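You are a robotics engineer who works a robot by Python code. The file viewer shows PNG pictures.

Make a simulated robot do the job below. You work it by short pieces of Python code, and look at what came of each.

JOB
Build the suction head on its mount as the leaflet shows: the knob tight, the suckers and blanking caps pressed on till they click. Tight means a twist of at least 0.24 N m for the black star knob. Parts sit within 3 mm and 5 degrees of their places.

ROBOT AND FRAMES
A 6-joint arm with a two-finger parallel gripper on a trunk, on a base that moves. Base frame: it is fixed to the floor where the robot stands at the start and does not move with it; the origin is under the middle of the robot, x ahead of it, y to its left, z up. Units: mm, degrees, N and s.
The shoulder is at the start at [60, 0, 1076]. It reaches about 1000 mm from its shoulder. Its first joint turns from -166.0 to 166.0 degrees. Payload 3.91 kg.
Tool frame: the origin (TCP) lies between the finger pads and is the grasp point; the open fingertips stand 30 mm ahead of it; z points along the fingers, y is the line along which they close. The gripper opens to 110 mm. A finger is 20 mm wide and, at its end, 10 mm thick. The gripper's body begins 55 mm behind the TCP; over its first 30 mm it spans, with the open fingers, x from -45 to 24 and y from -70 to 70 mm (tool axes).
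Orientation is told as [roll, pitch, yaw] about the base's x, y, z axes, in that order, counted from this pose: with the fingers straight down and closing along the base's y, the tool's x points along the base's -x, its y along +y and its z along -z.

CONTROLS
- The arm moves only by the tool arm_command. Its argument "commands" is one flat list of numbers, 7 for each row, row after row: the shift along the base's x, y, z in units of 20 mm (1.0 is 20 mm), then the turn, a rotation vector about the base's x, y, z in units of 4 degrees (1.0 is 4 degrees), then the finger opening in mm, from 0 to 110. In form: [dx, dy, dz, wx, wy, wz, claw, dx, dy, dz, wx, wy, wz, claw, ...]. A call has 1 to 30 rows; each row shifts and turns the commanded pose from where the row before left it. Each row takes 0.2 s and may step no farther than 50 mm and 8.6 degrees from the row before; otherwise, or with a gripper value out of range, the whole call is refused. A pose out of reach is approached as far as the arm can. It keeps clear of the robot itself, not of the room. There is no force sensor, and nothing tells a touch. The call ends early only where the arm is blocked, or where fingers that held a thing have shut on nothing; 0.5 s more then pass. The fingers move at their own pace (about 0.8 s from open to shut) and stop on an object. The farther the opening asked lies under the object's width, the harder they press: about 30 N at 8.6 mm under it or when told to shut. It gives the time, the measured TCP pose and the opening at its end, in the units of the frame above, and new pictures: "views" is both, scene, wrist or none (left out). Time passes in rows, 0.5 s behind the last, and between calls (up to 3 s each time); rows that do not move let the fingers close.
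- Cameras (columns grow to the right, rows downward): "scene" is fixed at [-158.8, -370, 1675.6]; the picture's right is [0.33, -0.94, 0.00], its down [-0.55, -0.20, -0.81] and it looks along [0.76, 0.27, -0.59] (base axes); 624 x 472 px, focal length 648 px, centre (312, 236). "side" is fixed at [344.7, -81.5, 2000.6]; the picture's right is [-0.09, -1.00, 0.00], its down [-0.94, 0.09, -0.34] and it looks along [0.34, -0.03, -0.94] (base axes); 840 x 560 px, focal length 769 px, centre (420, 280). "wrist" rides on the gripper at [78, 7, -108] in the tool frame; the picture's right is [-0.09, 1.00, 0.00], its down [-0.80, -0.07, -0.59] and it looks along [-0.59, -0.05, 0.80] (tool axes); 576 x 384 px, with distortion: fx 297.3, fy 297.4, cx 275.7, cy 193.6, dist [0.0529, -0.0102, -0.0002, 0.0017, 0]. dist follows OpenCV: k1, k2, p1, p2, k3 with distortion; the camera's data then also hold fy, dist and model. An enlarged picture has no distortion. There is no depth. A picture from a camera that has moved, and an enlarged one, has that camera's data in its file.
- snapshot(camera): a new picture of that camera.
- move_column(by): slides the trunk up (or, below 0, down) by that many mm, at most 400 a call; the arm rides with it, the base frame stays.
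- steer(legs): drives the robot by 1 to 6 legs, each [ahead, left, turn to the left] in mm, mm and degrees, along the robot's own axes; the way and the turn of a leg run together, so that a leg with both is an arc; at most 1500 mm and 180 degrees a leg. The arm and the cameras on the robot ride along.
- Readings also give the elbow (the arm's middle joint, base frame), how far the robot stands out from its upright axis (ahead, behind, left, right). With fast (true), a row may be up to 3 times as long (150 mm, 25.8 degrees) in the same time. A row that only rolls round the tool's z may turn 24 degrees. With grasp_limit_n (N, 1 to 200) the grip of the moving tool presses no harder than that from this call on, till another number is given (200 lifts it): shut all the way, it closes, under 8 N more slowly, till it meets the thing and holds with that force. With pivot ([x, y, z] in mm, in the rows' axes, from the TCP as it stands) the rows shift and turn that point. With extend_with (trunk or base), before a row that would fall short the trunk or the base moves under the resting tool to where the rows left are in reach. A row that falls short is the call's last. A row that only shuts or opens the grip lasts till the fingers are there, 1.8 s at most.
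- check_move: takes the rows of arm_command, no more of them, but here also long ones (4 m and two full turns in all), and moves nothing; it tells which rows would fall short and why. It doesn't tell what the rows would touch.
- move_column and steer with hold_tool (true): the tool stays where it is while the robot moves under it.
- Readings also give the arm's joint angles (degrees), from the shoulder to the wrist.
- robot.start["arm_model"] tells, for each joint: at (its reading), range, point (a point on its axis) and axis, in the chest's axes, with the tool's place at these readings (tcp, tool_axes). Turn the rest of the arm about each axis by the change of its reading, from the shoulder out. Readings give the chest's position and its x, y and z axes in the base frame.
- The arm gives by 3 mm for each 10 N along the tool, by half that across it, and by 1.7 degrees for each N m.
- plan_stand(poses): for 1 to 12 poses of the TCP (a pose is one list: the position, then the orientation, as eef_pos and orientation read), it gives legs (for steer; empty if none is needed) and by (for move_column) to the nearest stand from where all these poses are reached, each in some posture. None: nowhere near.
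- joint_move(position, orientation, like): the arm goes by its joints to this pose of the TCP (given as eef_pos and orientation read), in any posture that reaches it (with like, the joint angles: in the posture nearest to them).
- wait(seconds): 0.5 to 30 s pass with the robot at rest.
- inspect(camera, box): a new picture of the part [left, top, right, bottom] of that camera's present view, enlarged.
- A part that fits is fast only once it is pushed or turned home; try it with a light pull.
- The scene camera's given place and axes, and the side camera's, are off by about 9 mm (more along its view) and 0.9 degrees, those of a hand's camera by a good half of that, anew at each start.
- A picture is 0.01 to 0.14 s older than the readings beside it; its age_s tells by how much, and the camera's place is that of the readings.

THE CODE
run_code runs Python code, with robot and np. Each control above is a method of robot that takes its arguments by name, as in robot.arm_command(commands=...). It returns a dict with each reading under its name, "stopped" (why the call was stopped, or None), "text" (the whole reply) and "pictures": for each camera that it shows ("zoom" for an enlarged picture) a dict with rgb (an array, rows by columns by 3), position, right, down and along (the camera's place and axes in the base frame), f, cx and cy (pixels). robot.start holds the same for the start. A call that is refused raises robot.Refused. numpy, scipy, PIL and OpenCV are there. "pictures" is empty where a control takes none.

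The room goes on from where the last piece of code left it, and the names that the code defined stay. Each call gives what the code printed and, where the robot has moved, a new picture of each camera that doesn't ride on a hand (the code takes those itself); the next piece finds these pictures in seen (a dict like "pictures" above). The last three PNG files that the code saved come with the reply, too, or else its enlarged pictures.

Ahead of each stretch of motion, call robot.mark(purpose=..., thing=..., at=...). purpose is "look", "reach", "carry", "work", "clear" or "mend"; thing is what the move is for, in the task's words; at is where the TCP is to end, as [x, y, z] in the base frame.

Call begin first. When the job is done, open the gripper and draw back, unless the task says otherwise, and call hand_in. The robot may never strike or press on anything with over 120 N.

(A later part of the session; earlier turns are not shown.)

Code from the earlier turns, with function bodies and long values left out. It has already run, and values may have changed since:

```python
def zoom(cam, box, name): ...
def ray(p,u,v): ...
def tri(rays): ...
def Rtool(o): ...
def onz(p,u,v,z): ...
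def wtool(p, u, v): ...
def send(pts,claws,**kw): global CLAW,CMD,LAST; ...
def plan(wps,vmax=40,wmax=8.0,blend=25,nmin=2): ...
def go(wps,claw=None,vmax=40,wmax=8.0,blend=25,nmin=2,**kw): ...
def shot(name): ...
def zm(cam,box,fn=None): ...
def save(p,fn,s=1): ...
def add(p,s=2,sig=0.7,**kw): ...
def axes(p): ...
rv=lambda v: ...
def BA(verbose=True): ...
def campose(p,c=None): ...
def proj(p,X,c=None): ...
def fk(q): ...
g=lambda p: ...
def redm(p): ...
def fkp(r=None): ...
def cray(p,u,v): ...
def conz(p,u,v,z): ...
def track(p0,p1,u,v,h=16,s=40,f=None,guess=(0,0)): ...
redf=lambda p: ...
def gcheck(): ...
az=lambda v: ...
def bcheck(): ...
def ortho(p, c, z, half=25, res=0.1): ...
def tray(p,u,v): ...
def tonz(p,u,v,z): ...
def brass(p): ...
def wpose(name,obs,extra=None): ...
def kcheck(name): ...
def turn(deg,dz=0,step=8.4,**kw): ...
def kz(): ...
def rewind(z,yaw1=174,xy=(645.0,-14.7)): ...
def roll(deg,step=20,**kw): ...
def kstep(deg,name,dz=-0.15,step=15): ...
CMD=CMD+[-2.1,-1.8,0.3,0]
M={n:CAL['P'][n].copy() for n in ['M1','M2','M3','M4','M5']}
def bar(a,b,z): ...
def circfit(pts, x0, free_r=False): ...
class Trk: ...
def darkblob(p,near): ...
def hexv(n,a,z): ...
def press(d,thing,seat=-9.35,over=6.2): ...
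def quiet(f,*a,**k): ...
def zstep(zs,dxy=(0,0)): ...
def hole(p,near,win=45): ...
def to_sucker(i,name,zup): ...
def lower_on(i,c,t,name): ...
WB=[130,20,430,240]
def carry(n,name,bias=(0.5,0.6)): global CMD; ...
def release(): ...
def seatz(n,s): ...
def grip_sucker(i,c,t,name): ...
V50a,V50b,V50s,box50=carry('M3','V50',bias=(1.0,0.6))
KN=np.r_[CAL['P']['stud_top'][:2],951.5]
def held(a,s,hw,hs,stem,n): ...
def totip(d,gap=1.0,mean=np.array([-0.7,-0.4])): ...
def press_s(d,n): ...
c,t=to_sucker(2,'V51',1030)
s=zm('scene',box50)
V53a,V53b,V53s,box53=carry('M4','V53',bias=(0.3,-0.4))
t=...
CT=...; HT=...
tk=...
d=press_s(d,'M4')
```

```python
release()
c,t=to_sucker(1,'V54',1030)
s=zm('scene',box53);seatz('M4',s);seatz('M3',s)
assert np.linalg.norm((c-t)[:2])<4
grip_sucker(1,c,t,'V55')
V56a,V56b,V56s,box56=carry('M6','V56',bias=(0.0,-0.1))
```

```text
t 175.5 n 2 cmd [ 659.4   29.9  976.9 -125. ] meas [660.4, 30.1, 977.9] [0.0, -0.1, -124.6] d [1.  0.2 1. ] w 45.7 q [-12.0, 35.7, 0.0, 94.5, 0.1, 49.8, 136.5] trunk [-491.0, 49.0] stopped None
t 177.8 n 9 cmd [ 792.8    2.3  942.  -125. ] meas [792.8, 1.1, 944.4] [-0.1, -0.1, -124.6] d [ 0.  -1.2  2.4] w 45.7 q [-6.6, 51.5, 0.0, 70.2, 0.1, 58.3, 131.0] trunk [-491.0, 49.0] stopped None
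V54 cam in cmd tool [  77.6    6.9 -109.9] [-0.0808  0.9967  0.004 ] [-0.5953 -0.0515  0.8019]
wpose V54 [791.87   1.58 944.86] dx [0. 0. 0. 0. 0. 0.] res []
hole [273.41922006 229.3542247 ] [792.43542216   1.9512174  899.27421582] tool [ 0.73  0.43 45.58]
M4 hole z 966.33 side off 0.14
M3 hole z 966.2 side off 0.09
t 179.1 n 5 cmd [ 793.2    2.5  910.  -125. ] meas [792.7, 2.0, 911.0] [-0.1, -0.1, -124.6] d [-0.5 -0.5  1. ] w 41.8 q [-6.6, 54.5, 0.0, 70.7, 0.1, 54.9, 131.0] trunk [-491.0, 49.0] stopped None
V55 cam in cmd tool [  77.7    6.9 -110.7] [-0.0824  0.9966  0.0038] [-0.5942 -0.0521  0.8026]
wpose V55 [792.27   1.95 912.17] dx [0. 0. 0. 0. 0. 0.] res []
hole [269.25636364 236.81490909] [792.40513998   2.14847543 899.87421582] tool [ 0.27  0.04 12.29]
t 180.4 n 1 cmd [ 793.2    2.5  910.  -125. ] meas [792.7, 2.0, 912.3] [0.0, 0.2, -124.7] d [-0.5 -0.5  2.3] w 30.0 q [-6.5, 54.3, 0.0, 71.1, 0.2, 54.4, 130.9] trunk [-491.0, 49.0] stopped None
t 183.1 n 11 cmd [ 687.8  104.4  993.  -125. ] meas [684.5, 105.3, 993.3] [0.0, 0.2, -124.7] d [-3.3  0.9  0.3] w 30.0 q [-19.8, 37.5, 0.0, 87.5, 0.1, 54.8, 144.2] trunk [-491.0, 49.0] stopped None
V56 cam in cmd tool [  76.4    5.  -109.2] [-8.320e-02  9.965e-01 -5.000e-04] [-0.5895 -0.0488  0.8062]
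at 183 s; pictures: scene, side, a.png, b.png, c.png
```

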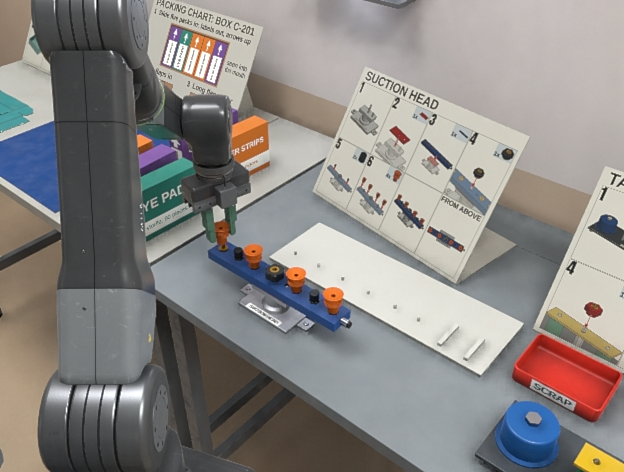

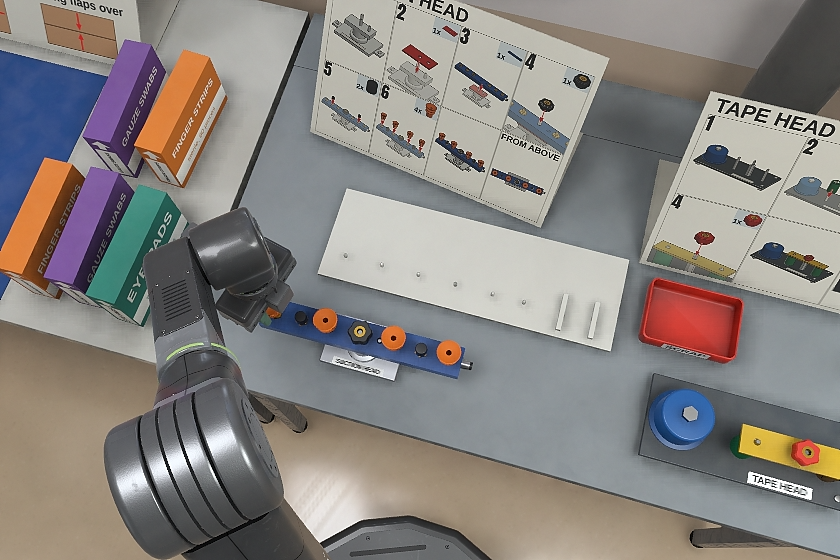

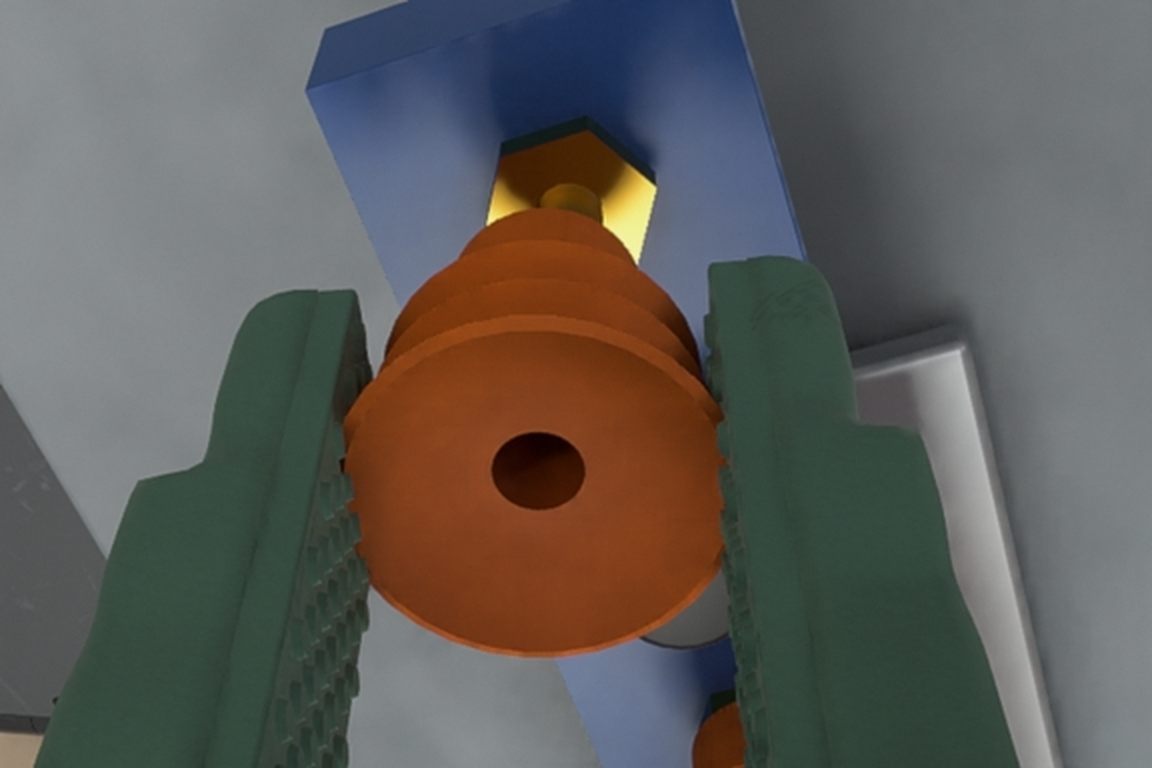

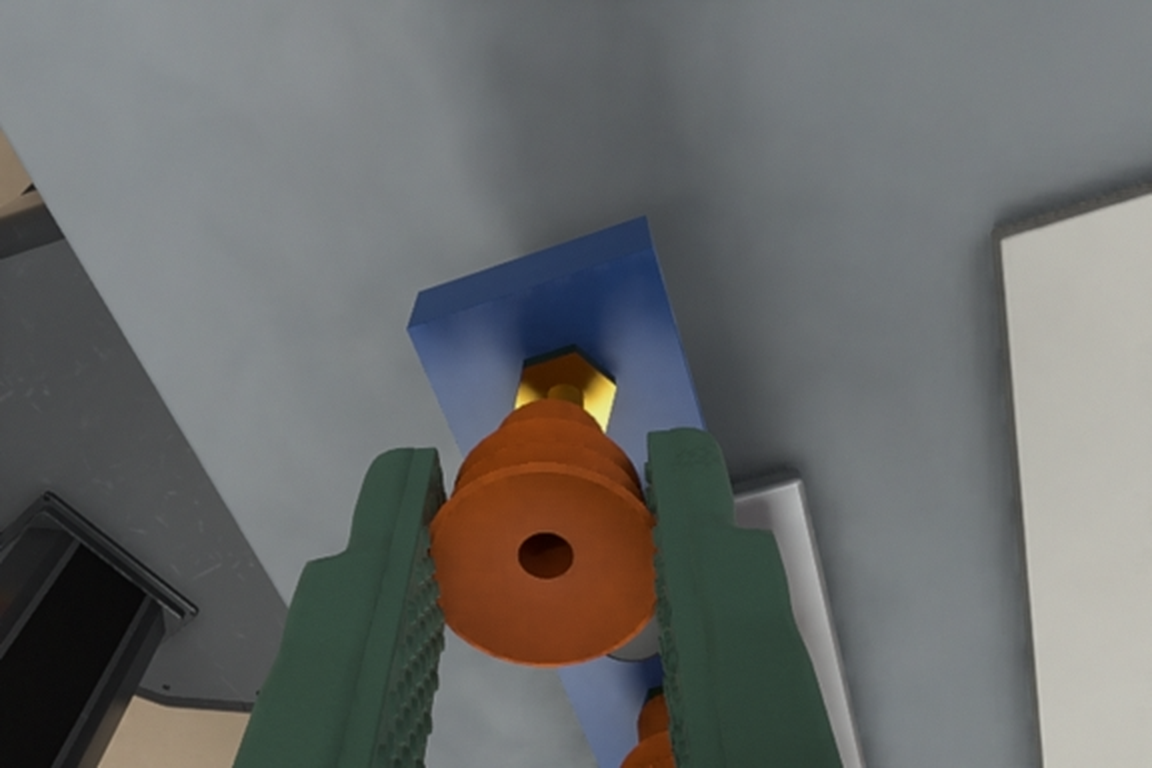

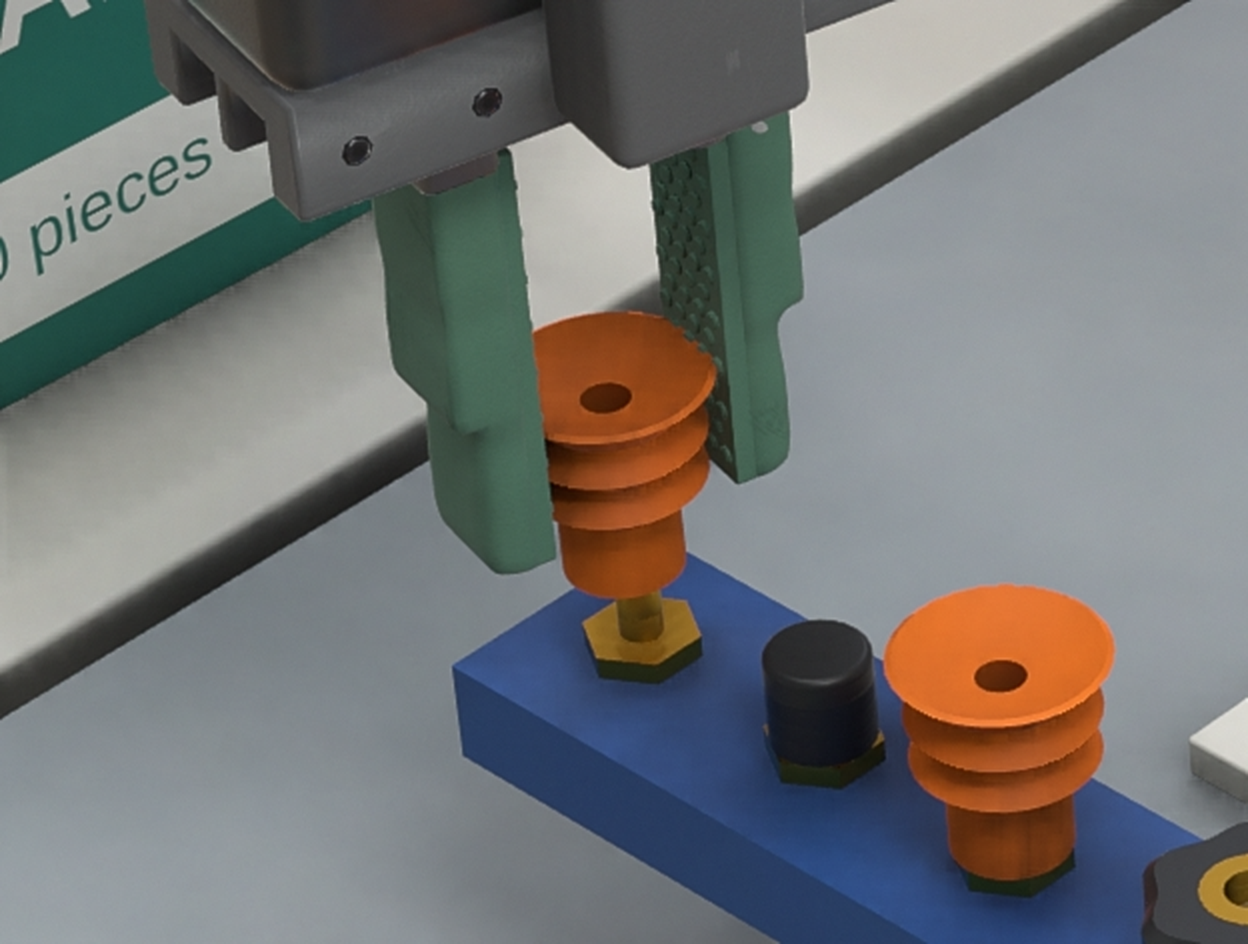

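```python
t,R=wpose('V56',[(V56a,hexv('M6',39.3,931),587/2,114/2),(V56a,hexv('M6',39.3,934.9),588/2,130/2),(V56a,hexv('M6',99.3,934.9),499/2,157/2),(V56a,hexv('M6',-20.7,934.9),658/2,187/2),(V56a,bar(150,-22,931),305/2,92/2),(V56b,bar(150,22,931),654/2,246/2)])
HT,CT,d=held(V56a,V56s,(538.5,470.5),(605,398),[(V56a,546,208),(V56a,460,257),(V56a,637,262),(V56s,626,599),(V56s,685,560),(V56s,564,570)],'M6')
tk=Trk(V56b,WB,[hexv('M6',39.3,934.9),bar(150,-22,931),bar(150,22,913),bar(150,-22,913)],V56s,box56,[(HT,18)],CT,M['M6'])
d=totip(d,mean=np.array([-0.7,-0.2]));save(tk.ls,'a.png')
```

```text
wpose V56 [684.44 104.44 993.69] dx [-0.23  0.29 -0.42 -0.   -0.   -0.02] res [ 0.8  0.8  0.2 -0.1  1.7  0.6 -1.7 -0.1 -0.3 -1.5 -1.2  0.1]
hole [684.92 104.92 981.49] [0.06 0.06] [ 0.62  0.13 12.2 ]
circfit [685.25 104.72 949.96] [-0.1   0.18  0.13 -0.    0.08  0.04]
tilt [-0.33  0.19 31.53]
d [-2.55  0.27  5.99] tcp-cmd [-3.36  0.09  0.69]
t 184.9 n 3 cmd [ 688.5  104.3  988.  -125. ] meas [688.1, 104.0, 988.0] [0.0, 0.2, -124.7] d [-0.4 -0.3 -0. ] w 30.0 q [-19.7, 38.4, 0.0, 87.3, 0.1, 54.1, 144.1] trunk [-491.0, 49.0] stopped None
V56_1 cam in cmd tool [  77.2    6.5 -108.1] [-0.0813  0.9967 -0.001 ] [-0.59   -0.0474  0.8061]
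wpose V56_1 [687.58 103.78 987.87] dx [0. 0. 0. 0. 0. 0.] res []
wpose V56_1 [687.58 104.29 987.12] dx [ 0.01  0.51 -0.75  0.01 -0.01 -0.  ] res [-0.3  0.  -0.5  0.6  0.2 -0.1  0.5 -1.  -0.1 -0.3]
used 4 1 PART-TARGET [ 0.6   0.12 -0.57] tcp-cmd [-0.91  0.01 -0.88]
at 185 s; pictures: scene, side, a.png
```

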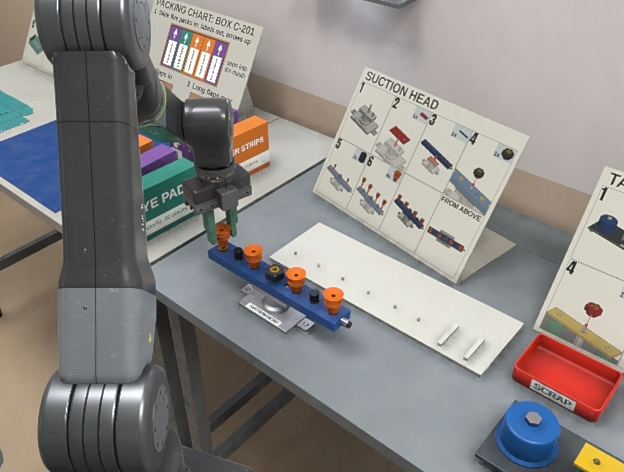

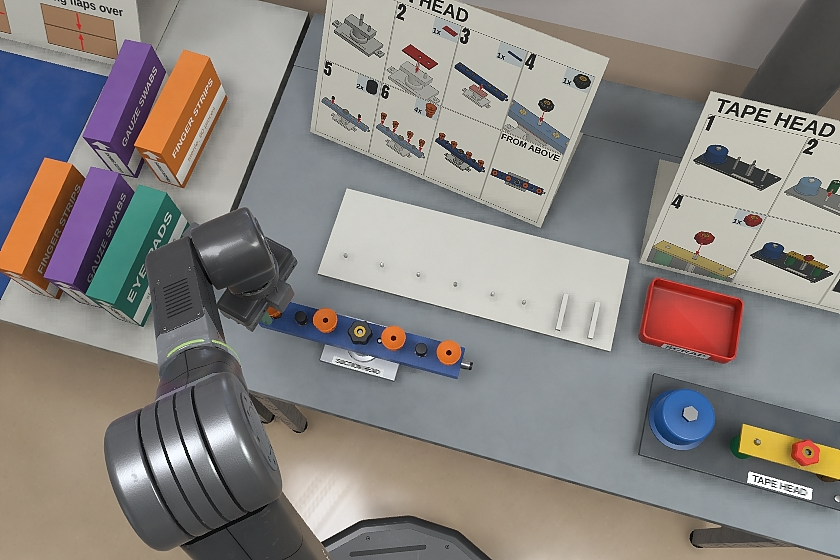

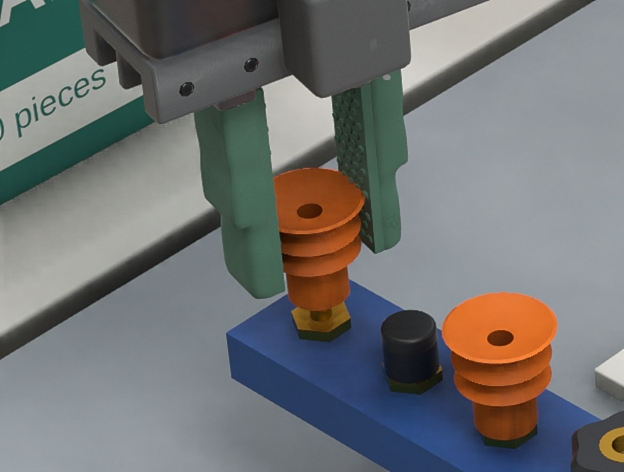

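```python
d=press_s(d,'M6')
```

```text
t 186.1 cmd z 978.34 part [-0.22  0.07 -8.04] tcp-cmd [-1.22  0.06  1.31] [0.0, 0.1, -124.7] w 30.0 None
M6 hole z 967.12 side off 0.35
t 186.9 cmd z 970.84 part [ 0.35  0.01 -9.28] tcp-cmd [-0.53 -0.13  7.58] [-0.3, 0.1, -124.6] w 30.0 None
M6 hole z 966.3 side off 0.13
t 187.7 cmd z 979.02 part [ 0.35  0.01 -9.17] tcp-cmd [-0.58 -0.12 -0.49] [-0.2, 0.1, -124.6] w 30.0 None
M6 hole z 966.32 side off 0.12
at 188 s; pictures: scene, side, a.png
```

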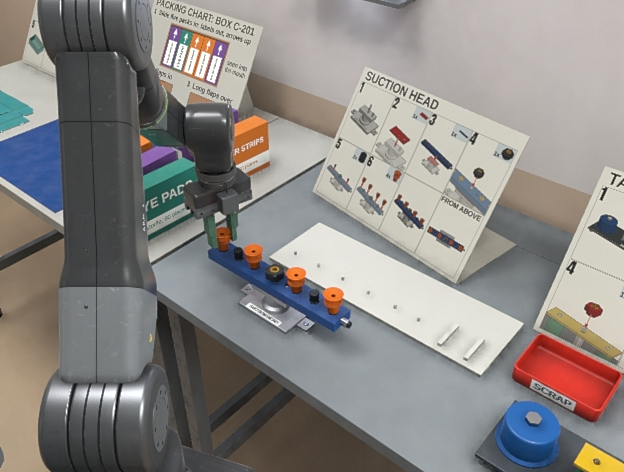

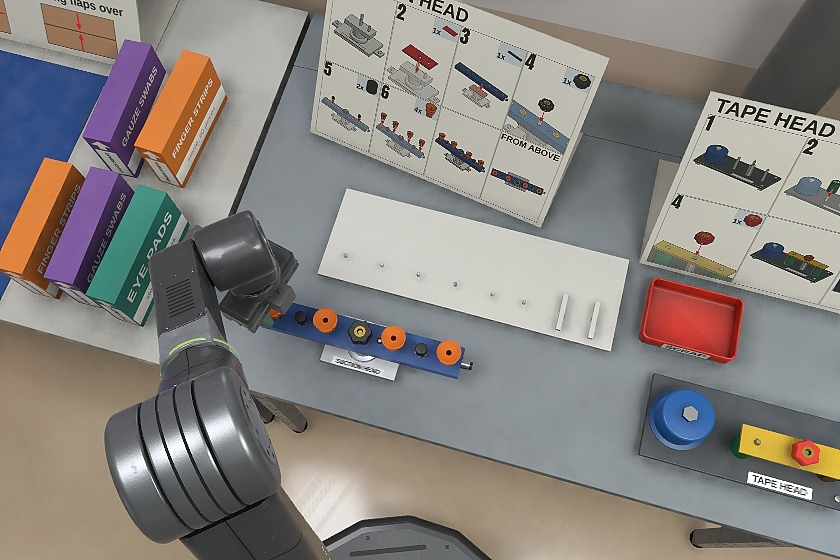

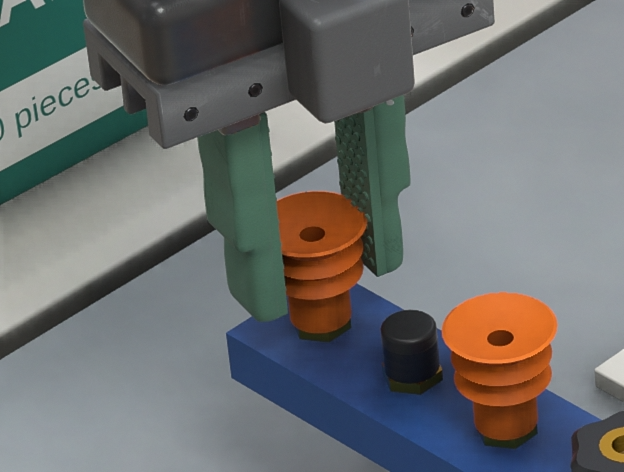

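```python
robot.mark(purpose='clear',thing='sucker',at=[600,170,1130])
q=CMD+[0,0,-1.5,0];c0=CMD.copy();CMD=q.copy()
pts=plan([[q[0],q[1],1055,-125],[600,170,1130,-115]],vmax=36,blend=30);CMD=c0
send([q,q]+list(pts),[50,50]+[50 if i<2 else 110 for i in range(len(pts))])
s1=zm('scene',[195,215,299,294]);save(s1,'a.png',2)
s2=zm('scene',[258,255,362,334]);save(s2,'b.png',2)
s3=zm('side',[250,270,490,400],'c.png')
for n in ('M6','M4'):seatz(n,s1)
for n in ('M3','M1'):seatz(n,s2)
kz()
for n,s in (('M5',s1),('M2',s2)):
    th=np.linspace(0,2*np.pi,200)
    print(n,[ (2*proj(s,np.c_[M[n][0]+7.85*np.cos(th),M[n][1]+7.85*np.sin(th),np.full(200,z+15.8)])[:,1].min()).round(1) for z in (935,936.1)])
```

```text
t 190.2 n 10 cmd [ 600.  170. 1130. -115.] meas [599.1, 168.7, 1131.9] [0.3, -0.1, -114.6] d [-0.9 -1.3  1.9] w 109.8 q [-31.9, 19.8, 0.0, 88.4, -0.3, 71.6, 146.5] trunk [-491.0, 49.0] stopped None
M6 hole z 966.34 side off 0.08
M4 hole z 966.33 side off 0.13
M3 hole z 966.23 side off 0.07
M1 hole z 966.15 side off 0.17
knob top z 951.52 0.03 0.95 [(array([477.27651978, 265.42895508]), (35.39958572387695, 54.791908264160156))]
M5 [np.float64(381.7), np.float64(376.0)]
M2 [np.float64(408.2), np.float64(402.3)]
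at 190 s; pictures: scene, side, a.png, b.png, c.png
```

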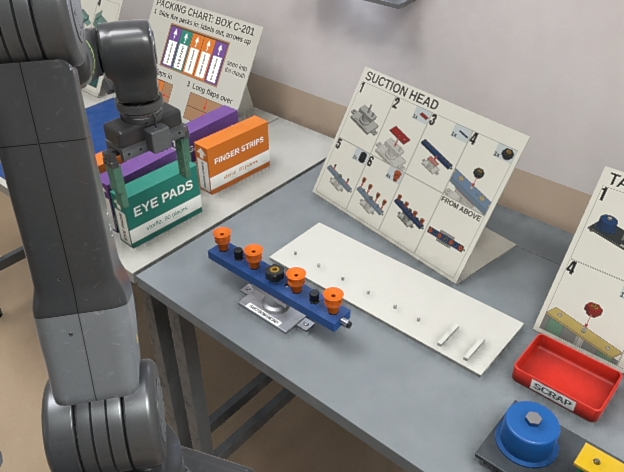

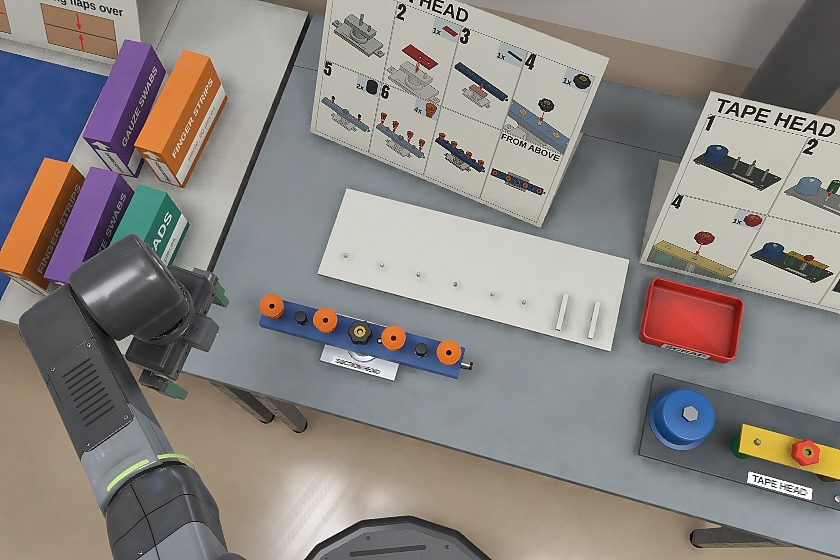

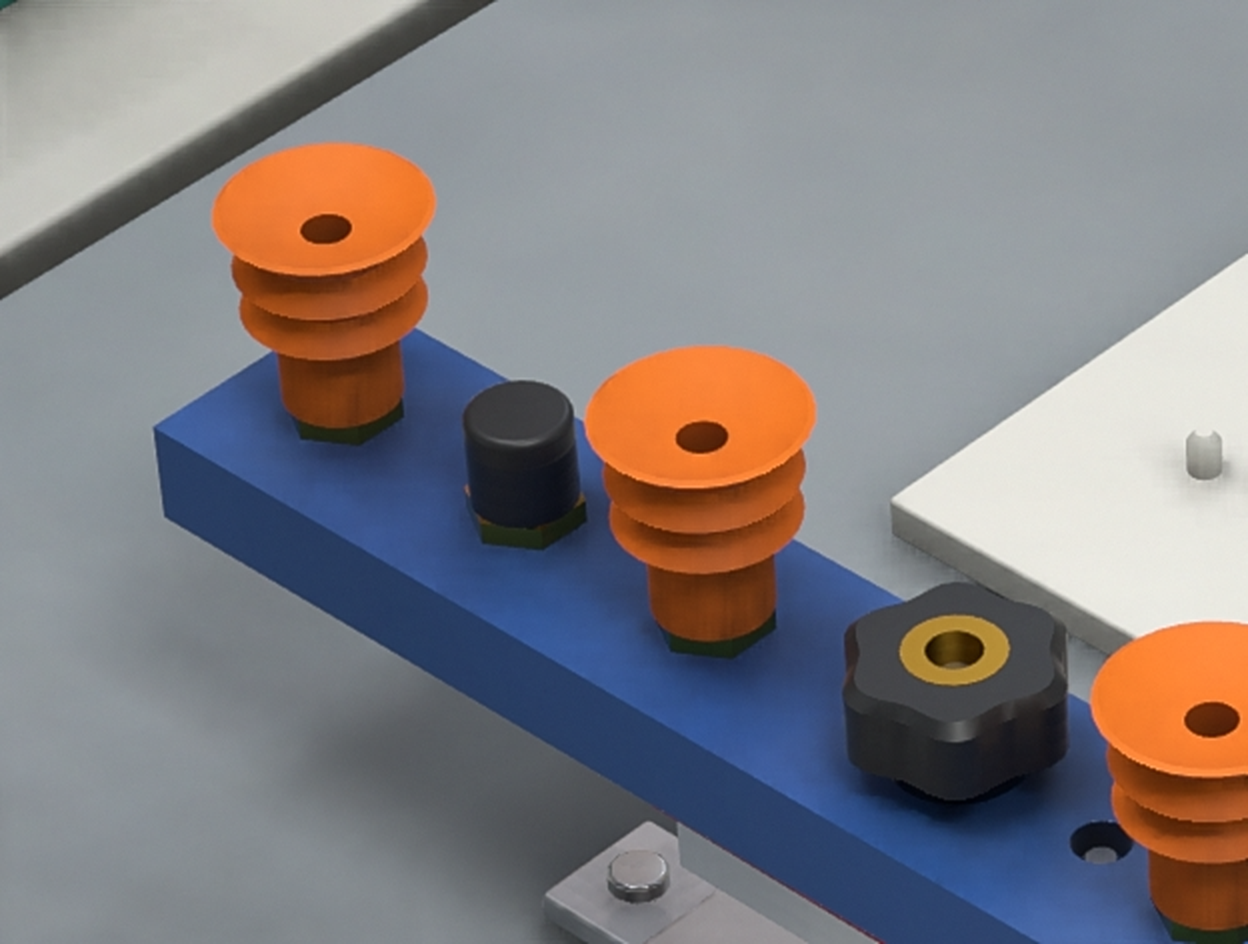

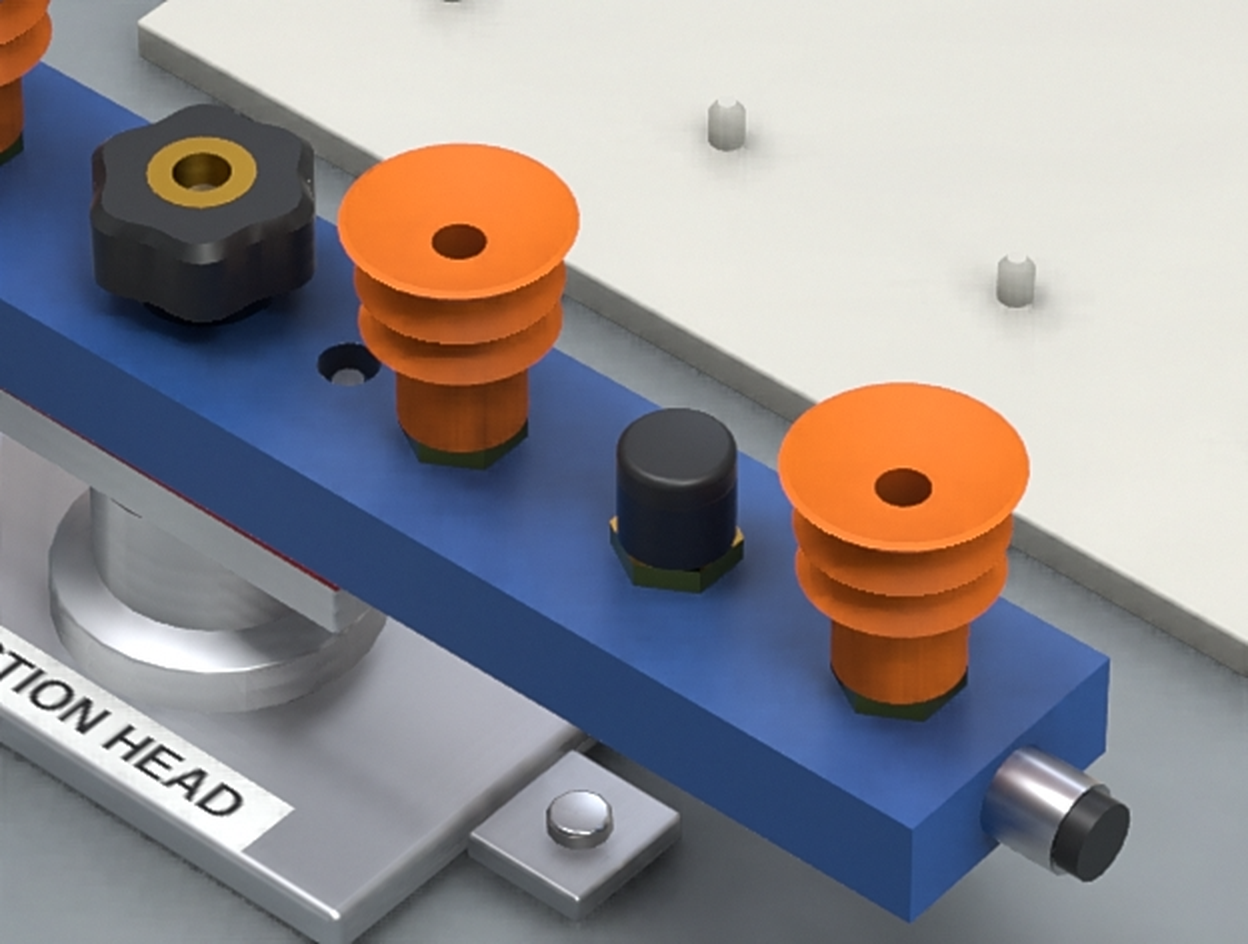

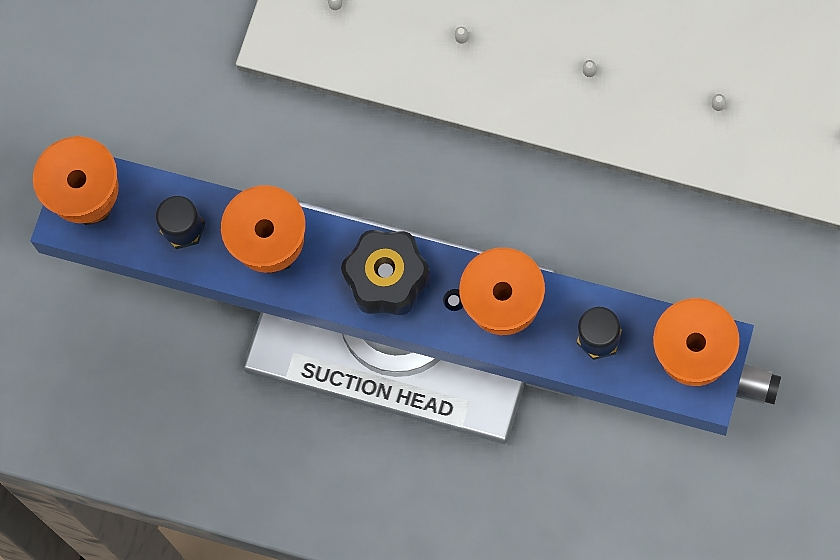

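Request:
hand_in()

```text
Handed in.
```

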